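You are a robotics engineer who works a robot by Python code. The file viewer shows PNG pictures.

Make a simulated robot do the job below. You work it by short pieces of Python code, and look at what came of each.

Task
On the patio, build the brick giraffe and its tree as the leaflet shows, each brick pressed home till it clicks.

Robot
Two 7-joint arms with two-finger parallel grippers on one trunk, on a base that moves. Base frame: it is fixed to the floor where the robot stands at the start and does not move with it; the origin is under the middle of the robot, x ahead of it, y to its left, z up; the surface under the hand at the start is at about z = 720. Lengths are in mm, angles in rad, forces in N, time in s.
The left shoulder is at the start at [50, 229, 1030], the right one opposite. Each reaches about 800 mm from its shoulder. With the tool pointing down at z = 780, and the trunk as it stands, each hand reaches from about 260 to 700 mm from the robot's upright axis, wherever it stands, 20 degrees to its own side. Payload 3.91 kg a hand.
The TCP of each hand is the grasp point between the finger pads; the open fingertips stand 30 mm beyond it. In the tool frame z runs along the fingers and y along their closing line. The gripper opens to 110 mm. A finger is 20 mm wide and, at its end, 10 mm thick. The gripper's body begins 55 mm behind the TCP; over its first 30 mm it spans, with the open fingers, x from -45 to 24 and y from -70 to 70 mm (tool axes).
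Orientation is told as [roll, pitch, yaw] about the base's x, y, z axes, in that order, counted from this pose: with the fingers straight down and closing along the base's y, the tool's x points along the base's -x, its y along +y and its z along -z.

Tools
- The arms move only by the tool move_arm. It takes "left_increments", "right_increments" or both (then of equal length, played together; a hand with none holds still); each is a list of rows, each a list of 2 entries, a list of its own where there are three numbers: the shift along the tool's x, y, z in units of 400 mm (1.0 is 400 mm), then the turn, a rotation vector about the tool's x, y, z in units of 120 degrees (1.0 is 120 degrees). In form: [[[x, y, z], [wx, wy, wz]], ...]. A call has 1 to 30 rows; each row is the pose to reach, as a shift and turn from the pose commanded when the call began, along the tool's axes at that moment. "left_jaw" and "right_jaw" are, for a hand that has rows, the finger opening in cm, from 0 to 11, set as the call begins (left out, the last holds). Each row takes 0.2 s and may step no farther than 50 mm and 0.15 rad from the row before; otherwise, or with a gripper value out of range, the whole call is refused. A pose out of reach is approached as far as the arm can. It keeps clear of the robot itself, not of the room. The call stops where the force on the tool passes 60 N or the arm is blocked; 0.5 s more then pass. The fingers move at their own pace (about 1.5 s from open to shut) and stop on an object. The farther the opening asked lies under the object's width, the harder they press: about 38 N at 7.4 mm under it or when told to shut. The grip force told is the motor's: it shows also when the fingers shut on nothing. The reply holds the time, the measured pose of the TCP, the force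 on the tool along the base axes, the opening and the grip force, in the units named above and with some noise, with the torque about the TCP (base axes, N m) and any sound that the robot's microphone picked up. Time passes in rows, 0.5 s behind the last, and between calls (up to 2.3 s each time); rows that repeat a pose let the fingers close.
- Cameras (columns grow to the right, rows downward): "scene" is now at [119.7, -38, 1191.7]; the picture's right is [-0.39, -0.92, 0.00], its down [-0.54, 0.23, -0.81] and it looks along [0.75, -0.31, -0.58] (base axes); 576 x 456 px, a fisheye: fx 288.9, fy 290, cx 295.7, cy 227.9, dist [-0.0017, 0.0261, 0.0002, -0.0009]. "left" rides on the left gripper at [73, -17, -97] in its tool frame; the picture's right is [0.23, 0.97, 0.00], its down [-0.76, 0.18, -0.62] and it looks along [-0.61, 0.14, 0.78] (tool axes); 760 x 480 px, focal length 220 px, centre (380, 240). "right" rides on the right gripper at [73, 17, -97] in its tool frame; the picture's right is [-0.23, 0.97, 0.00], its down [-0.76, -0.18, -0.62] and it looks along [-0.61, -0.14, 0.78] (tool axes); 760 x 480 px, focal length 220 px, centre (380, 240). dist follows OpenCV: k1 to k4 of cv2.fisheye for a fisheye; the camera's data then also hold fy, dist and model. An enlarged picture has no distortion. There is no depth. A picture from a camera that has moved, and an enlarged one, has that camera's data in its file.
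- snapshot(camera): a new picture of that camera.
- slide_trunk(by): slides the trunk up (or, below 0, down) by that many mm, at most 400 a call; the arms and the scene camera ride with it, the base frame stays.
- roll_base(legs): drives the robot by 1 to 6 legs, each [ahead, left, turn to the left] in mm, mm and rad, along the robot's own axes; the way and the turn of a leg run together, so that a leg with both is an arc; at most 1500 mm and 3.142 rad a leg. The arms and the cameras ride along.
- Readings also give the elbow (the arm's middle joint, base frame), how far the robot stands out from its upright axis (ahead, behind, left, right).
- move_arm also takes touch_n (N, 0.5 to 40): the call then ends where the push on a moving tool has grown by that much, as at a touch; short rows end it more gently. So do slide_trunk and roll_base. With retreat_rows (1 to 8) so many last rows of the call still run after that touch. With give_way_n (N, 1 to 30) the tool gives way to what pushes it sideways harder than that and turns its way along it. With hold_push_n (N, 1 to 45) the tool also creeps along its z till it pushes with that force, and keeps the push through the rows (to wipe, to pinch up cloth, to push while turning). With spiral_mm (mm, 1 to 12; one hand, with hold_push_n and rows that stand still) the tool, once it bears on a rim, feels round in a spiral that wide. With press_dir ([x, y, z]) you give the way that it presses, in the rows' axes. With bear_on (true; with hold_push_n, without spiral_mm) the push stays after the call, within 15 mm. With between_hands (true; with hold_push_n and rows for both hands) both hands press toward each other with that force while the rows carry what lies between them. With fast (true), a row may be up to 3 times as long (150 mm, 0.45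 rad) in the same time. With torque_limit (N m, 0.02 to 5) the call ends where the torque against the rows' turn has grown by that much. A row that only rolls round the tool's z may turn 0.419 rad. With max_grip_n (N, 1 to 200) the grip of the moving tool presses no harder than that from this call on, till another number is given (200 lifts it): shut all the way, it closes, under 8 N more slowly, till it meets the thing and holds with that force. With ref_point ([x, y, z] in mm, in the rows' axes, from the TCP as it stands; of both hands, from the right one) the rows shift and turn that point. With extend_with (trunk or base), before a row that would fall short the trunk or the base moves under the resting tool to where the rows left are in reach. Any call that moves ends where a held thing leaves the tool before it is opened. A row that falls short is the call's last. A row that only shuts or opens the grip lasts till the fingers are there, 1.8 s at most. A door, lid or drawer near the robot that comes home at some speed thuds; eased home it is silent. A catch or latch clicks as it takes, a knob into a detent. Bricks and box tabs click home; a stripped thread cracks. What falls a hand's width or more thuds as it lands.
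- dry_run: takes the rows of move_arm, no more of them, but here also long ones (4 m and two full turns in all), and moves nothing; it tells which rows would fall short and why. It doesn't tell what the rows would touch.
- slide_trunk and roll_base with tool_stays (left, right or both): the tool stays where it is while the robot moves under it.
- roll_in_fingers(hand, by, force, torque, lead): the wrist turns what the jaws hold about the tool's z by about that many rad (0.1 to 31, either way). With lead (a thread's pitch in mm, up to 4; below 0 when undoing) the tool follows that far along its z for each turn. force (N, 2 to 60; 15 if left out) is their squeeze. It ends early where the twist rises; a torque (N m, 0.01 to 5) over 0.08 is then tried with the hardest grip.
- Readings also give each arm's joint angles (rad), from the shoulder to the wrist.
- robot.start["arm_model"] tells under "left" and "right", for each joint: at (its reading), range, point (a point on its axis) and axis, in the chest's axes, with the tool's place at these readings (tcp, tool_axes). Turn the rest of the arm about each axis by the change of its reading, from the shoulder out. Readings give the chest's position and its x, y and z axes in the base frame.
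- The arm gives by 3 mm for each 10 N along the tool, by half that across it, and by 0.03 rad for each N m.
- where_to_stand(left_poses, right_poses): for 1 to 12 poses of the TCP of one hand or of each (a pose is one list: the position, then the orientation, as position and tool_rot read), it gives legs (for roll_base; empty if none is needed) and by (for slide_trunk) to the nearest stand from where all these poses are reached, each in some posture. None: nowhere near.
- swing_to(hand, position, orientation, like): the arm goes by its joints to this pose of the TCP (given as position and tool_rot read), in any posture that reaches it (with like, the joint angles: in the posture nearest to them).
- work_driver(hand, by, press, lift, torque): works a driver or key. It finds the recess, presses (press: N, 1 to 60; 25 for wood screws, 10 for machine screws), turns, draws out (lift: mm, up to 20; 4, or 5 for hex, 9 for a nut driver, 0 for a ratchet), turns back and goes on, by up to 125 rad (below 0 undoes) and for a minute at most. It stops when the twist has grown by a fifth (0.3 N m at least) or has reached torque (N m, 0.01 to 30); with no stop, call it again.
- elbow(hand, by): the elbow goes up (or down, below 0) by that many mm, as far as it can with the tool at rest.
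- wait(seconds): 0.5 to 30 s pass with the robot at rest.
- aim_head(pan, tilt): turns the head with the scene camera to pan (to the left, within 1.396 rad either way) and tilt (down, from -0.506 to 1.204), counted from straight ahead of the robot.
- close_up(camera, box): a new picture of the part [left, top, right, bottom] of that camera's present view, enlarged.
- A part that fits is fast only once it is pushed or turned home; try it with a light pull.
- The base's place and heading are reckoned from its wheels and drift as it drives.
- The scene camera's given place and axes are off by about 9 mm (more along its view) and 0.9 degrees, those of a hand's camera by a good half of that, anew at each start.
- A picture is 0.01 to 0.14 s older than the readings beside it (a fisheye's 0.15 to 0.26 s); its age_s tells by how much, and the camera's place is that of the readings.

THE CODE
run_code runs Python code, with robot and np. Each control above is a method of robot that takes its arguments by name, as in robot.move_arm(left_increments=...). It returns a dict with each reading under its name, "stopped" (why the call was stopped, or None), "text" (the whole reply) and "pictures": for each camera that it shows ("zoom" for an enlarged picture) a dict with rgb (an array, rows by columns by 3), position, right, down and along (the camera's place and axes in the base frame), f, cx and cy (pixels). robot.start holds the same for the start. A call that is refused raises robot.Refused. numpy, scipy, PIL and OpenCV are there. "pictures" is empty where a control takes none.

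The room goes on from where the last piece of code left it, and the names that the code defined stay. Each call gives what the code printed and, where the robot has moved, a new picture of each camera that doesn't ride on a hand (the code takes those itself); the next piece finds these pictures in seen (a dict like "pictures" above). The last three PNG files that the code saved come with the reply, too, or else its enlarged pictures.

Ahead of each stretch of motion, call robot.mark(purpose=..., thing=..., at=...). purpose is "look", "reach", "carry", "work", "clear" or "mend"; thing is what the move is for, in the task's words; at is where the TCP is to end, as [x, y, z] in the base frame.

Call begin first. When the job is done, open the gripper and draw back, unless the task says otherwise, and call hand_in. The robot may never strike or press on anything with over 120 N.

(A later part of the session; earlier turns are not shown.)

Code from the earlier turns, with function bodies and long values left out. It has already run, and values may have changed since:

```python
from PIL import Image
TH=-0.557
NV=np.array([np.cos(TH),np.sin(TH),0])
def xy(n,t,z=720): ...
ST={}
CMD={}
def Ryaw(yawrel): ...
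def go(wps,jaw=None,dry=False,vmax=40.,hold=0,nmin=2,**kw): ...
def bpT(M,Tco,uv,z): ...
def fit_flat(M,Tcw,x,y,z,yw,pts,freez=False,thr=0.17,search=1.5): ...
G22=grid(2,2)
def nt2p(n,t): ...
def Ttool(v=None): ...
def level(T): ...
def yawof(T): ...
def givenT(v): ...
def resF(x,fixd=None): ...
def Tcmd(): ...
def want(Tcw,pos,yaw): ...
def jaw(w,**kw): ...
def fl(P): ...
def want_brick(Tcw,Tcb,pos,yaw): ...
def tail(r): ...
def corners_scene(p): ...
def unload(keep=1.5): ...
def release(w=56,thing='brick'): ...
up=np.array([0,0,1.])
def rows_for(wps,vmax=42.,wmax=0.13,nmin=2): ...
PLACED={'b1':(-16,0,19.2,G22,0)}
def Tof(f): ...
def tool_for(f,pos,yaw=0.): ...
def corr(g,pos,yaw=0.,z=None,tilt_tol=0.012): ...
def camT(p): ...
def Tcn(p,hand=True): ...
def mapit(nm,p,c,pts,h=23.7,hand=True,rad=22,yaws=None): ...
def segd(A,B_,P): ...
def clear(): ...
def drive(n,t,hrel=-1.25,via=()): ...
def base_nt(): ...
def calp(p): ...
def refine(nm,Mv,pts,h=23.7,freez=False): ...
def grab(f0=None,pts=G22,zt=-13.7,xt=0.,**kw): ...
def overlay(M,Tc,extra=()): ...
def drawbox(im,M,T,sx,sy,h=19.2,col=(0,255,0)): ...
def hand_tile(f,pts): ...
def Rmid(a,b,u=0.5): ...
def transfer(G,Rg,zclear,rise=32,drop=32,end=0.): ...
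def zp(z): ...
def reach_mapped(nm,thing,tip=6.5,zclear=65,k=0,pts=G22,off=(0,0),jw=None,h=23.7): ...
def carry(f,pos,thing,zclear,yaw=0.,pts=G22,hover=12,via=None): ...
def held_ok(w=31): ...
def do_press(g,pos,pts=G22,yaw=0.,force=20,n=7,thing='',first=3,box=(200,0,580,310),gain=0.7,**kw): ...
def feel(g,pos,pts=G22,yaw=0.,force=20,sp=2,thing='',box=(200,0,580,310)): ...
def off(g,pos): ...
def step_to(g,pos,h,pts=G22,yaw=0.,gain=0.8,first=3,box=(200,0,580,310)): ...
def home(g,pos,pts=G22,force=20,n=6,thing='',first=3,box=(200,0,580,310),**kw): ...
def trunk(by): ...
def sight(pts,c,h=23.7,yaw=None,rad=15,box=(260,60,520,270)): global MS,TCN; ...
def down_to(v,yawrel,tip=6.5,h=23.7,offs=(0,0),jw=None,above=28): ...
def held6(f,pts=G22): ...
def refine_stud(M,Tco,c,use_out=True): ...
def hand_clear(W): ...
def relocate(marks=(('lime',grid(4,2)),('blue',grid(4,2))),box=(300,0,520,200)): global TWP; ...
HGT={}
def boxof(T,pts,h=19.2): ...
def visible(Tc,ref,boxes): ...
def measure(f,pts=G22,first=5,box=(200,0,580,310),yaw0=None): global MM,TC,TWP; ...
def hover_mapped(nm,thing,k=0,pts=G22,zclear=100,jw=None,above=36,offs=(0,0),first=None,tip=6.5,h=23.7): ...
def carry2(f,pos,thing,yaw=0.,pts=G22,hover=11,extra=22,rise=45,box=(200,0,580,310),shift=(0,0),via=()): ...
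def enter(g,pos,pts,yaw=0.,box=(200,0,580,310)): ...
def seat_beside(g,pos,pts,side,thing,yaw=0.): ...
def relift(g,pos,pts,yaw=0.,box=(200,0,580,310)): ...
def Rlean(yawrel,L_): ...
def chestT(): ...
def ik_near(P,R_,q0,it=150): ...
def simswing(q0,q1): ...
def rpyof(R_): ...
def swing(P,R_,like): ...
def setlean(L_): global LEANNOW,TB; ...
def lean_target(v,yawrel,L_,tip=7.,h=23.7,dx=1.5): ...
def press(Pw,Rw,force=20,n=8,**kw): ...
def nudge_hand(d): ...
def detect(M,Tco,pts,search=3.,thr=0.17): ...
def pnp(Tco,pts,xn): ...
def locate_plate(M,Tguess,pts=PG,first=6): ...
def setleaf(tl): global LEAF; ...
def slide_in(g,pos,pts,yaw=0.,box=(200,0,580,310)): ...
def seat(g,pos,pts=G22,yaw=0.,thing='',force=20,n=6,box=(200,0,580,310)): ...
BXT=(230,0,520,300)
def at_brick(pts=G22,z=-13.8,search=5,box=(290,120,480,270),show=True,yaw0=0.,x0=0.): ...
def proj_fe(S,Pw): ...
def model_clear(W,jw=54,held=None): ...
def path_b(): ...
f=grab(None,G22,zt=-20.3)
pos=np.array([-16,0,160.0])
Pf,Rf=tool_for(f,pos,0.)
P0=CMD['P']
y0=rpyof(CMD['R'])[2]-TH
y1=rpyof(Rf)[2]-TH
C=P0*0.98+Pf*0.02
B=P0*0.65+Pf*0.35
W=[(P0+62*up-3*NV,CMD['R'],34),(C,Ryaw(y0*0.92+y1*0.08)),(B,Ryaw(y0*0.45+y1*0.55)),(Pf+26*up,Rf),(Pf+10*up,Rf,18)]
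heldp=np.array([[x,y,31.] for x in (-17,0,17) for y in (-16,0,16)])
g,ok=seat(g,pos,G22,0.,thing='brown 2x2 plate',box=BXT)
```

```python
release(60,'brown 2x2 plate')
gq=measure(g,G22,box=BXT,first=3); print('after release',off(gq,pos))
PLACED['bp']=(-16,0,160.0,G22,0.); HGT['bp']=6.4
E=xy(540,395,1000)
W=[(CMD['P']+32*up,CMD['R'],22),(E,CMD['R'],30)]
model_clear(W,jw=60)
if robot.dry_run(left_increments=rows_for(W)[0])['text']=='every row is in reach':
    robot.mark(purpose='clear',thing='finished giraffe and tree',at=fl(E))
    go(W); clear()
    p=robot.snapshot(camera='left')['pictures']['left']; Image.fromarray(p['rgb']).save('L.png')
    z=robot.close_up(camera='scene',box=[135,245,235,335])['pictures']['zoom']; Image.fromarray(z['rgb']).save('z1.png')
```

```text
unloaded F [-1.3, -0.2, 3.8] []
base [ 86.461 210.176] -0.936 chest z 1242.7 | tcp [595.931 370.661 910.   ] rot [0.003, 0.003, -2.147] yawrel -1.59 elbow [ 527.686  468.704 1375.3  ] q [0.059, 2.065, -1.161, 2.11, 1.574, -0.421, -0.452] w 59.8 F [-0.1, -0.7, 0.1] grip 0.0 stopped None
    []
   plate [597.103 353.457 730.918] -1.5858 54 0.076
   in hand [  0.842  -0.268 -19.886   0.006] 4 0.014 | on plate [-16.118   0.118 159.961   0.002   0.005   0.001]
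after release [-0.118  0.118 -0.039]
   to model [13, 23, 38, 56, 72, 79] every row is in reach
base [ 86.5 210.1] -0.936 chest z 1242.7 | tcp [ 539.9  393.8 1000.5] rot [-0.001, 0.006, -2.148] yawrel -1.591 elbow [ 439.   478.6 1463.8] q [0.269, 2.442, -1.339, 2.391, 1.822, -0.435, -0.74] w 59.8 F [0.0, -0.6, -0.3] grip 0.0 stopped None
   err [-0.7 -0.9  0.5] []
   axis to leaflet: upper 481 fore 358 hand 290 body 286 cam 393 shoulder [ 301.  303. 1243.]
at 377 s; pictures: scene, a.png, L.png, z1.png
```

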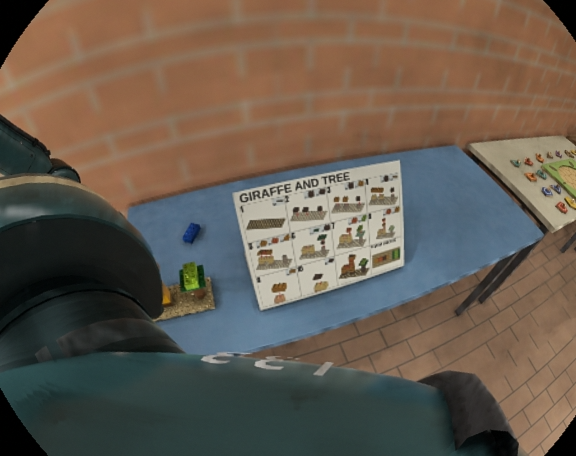

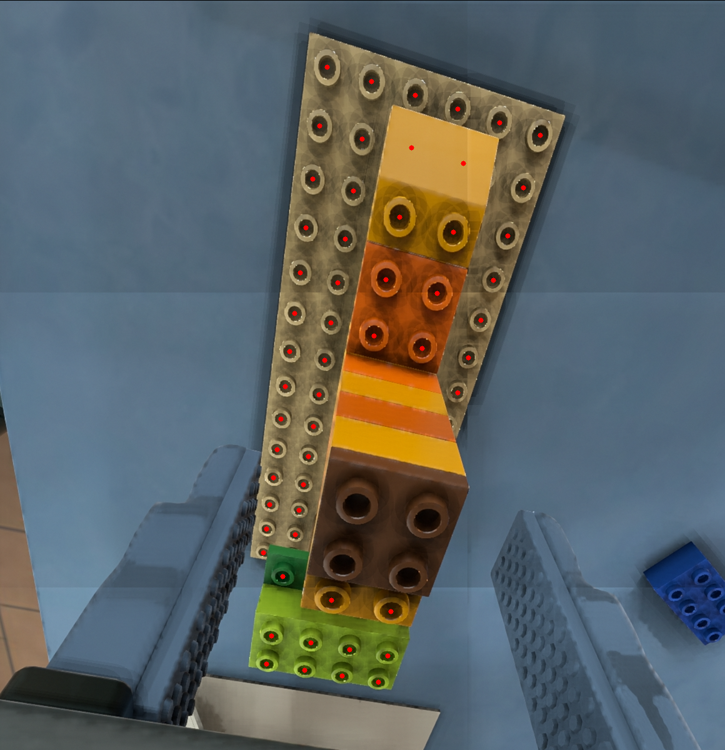

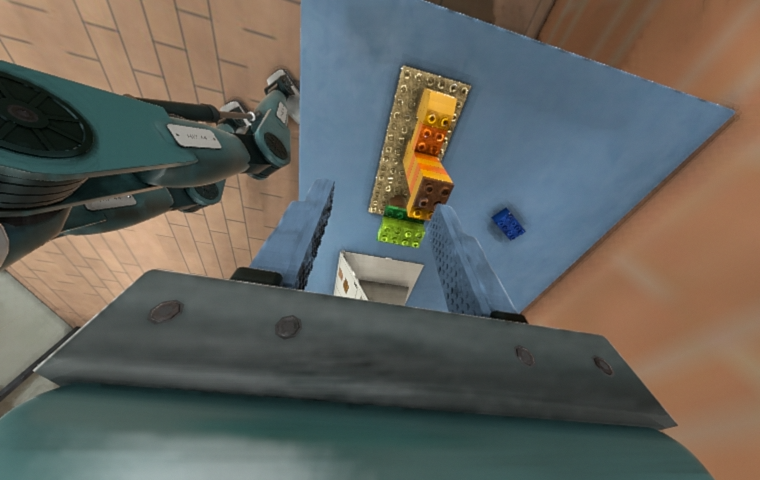

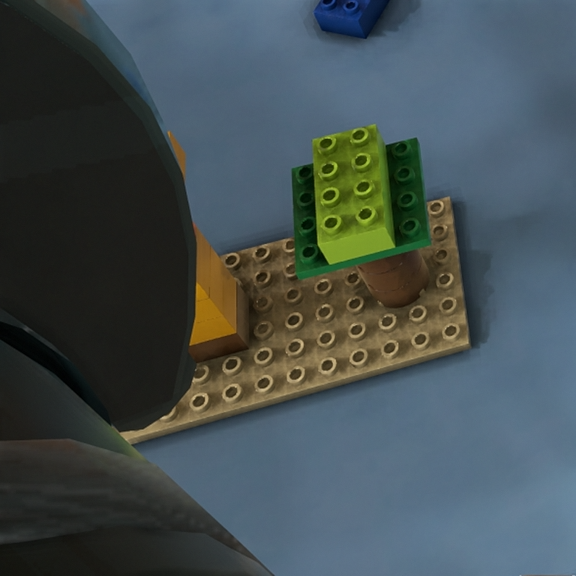

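```python
z=robot.close_up(camera='left',box=[330,55,520,255])['pictures']['zoom']; Image.fromarray(z['rgb']).save('z1.png')
z=robot.close_up(camera='scene',box=[334,232,412,290])['pictures']['zoom']; Image.fromarray(z['rgb']).resize((z['rgb'].shape[1]*2,z['rgb'].shape[0]*2),Image.LANCZOS).save('z2.png')
z=robot.close_up(camera='scene',box=[232,170,412,312])['pictures']['zoom']; Image.fromarray(z['rgb']).resize((z['rgb'].shape[1]*2,z['rgb'].shape[0]*2),Image.LANCZOS).save('z3.png')
print(ST.get('stops so far'))
```

```text
3
at 377 s; pictures: z1.png, z2.png, z3.png
```

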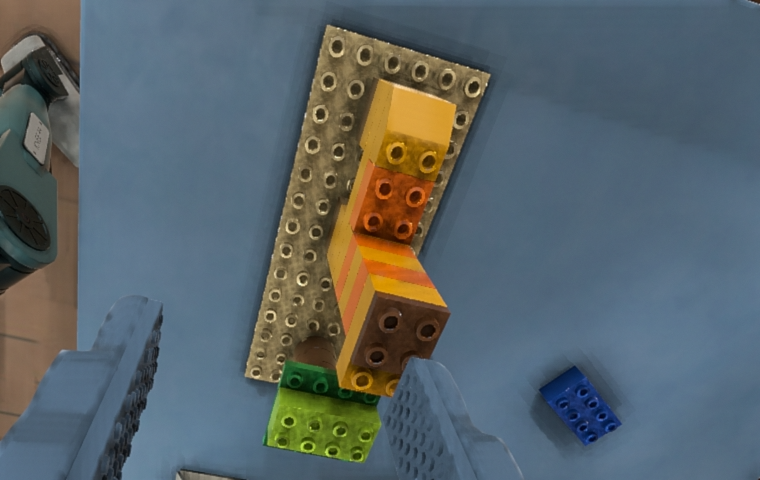

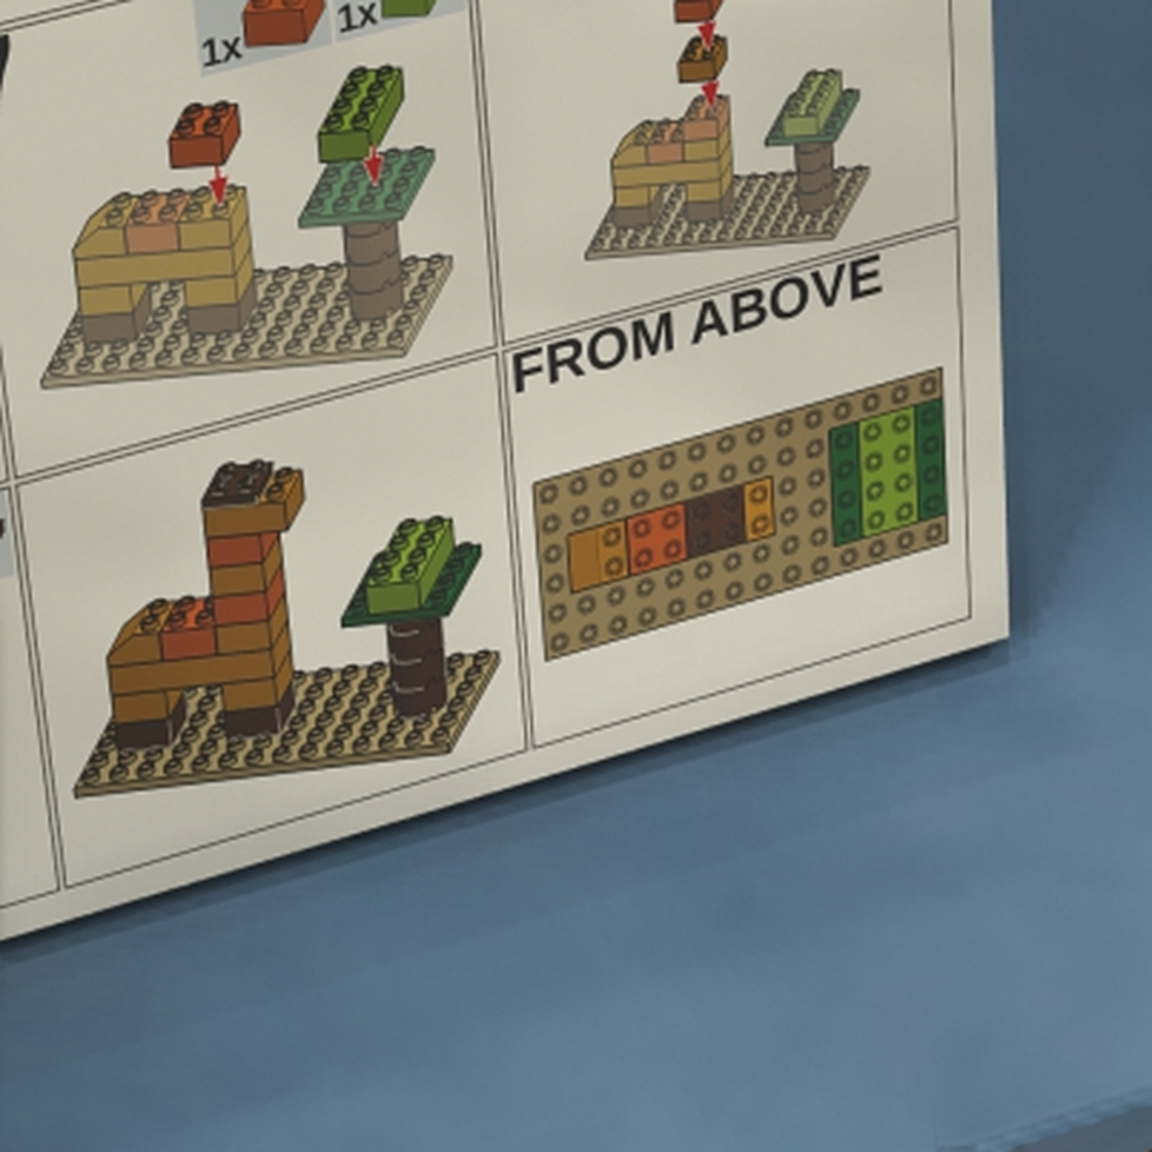

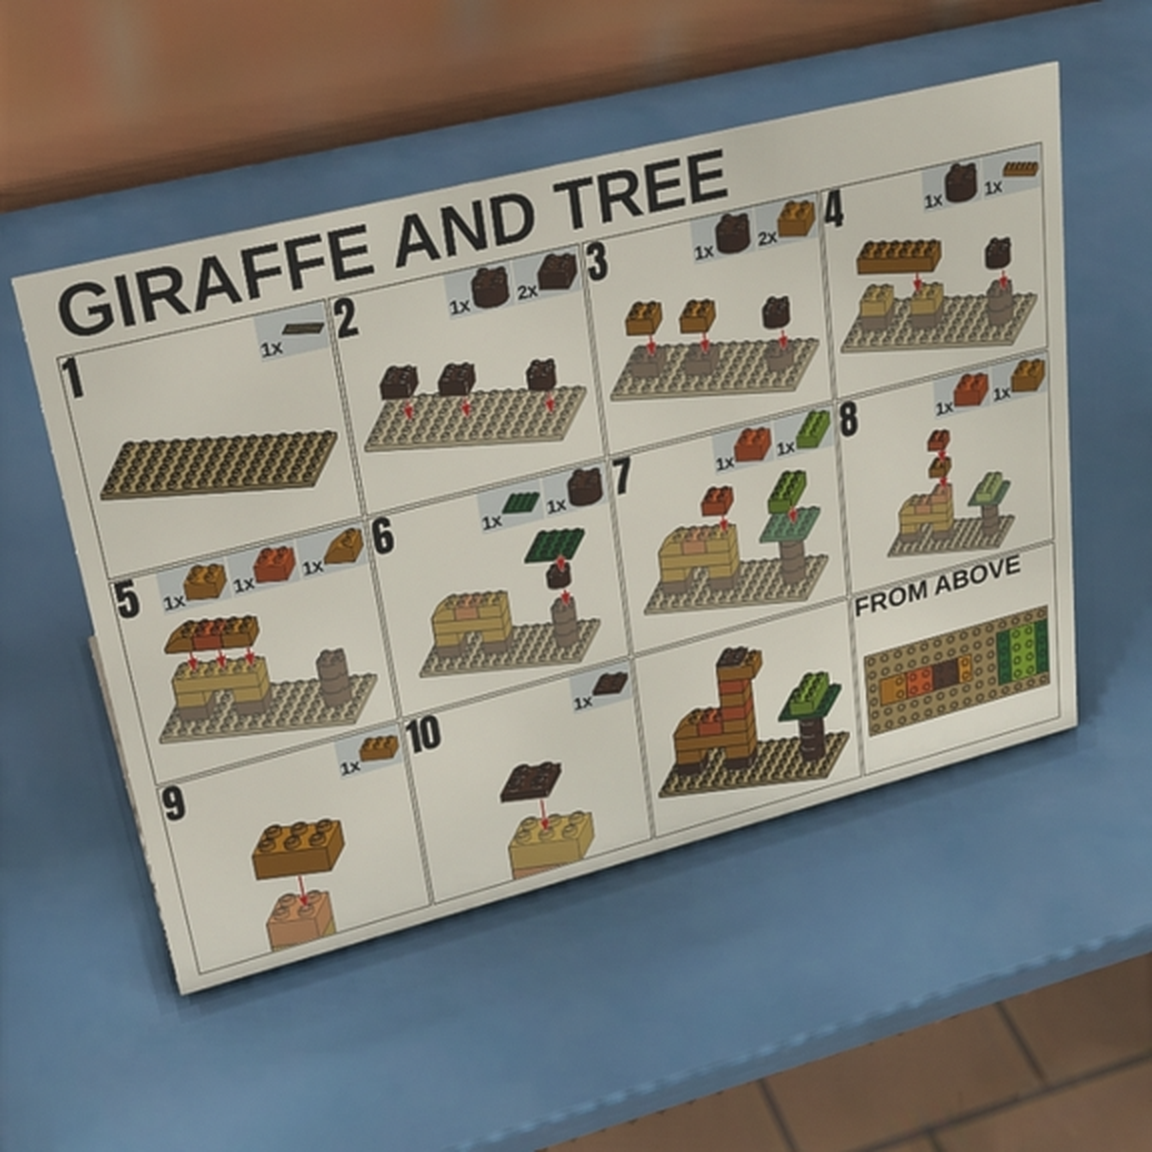

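Request:
hand_in()

```text
Handed in.
```

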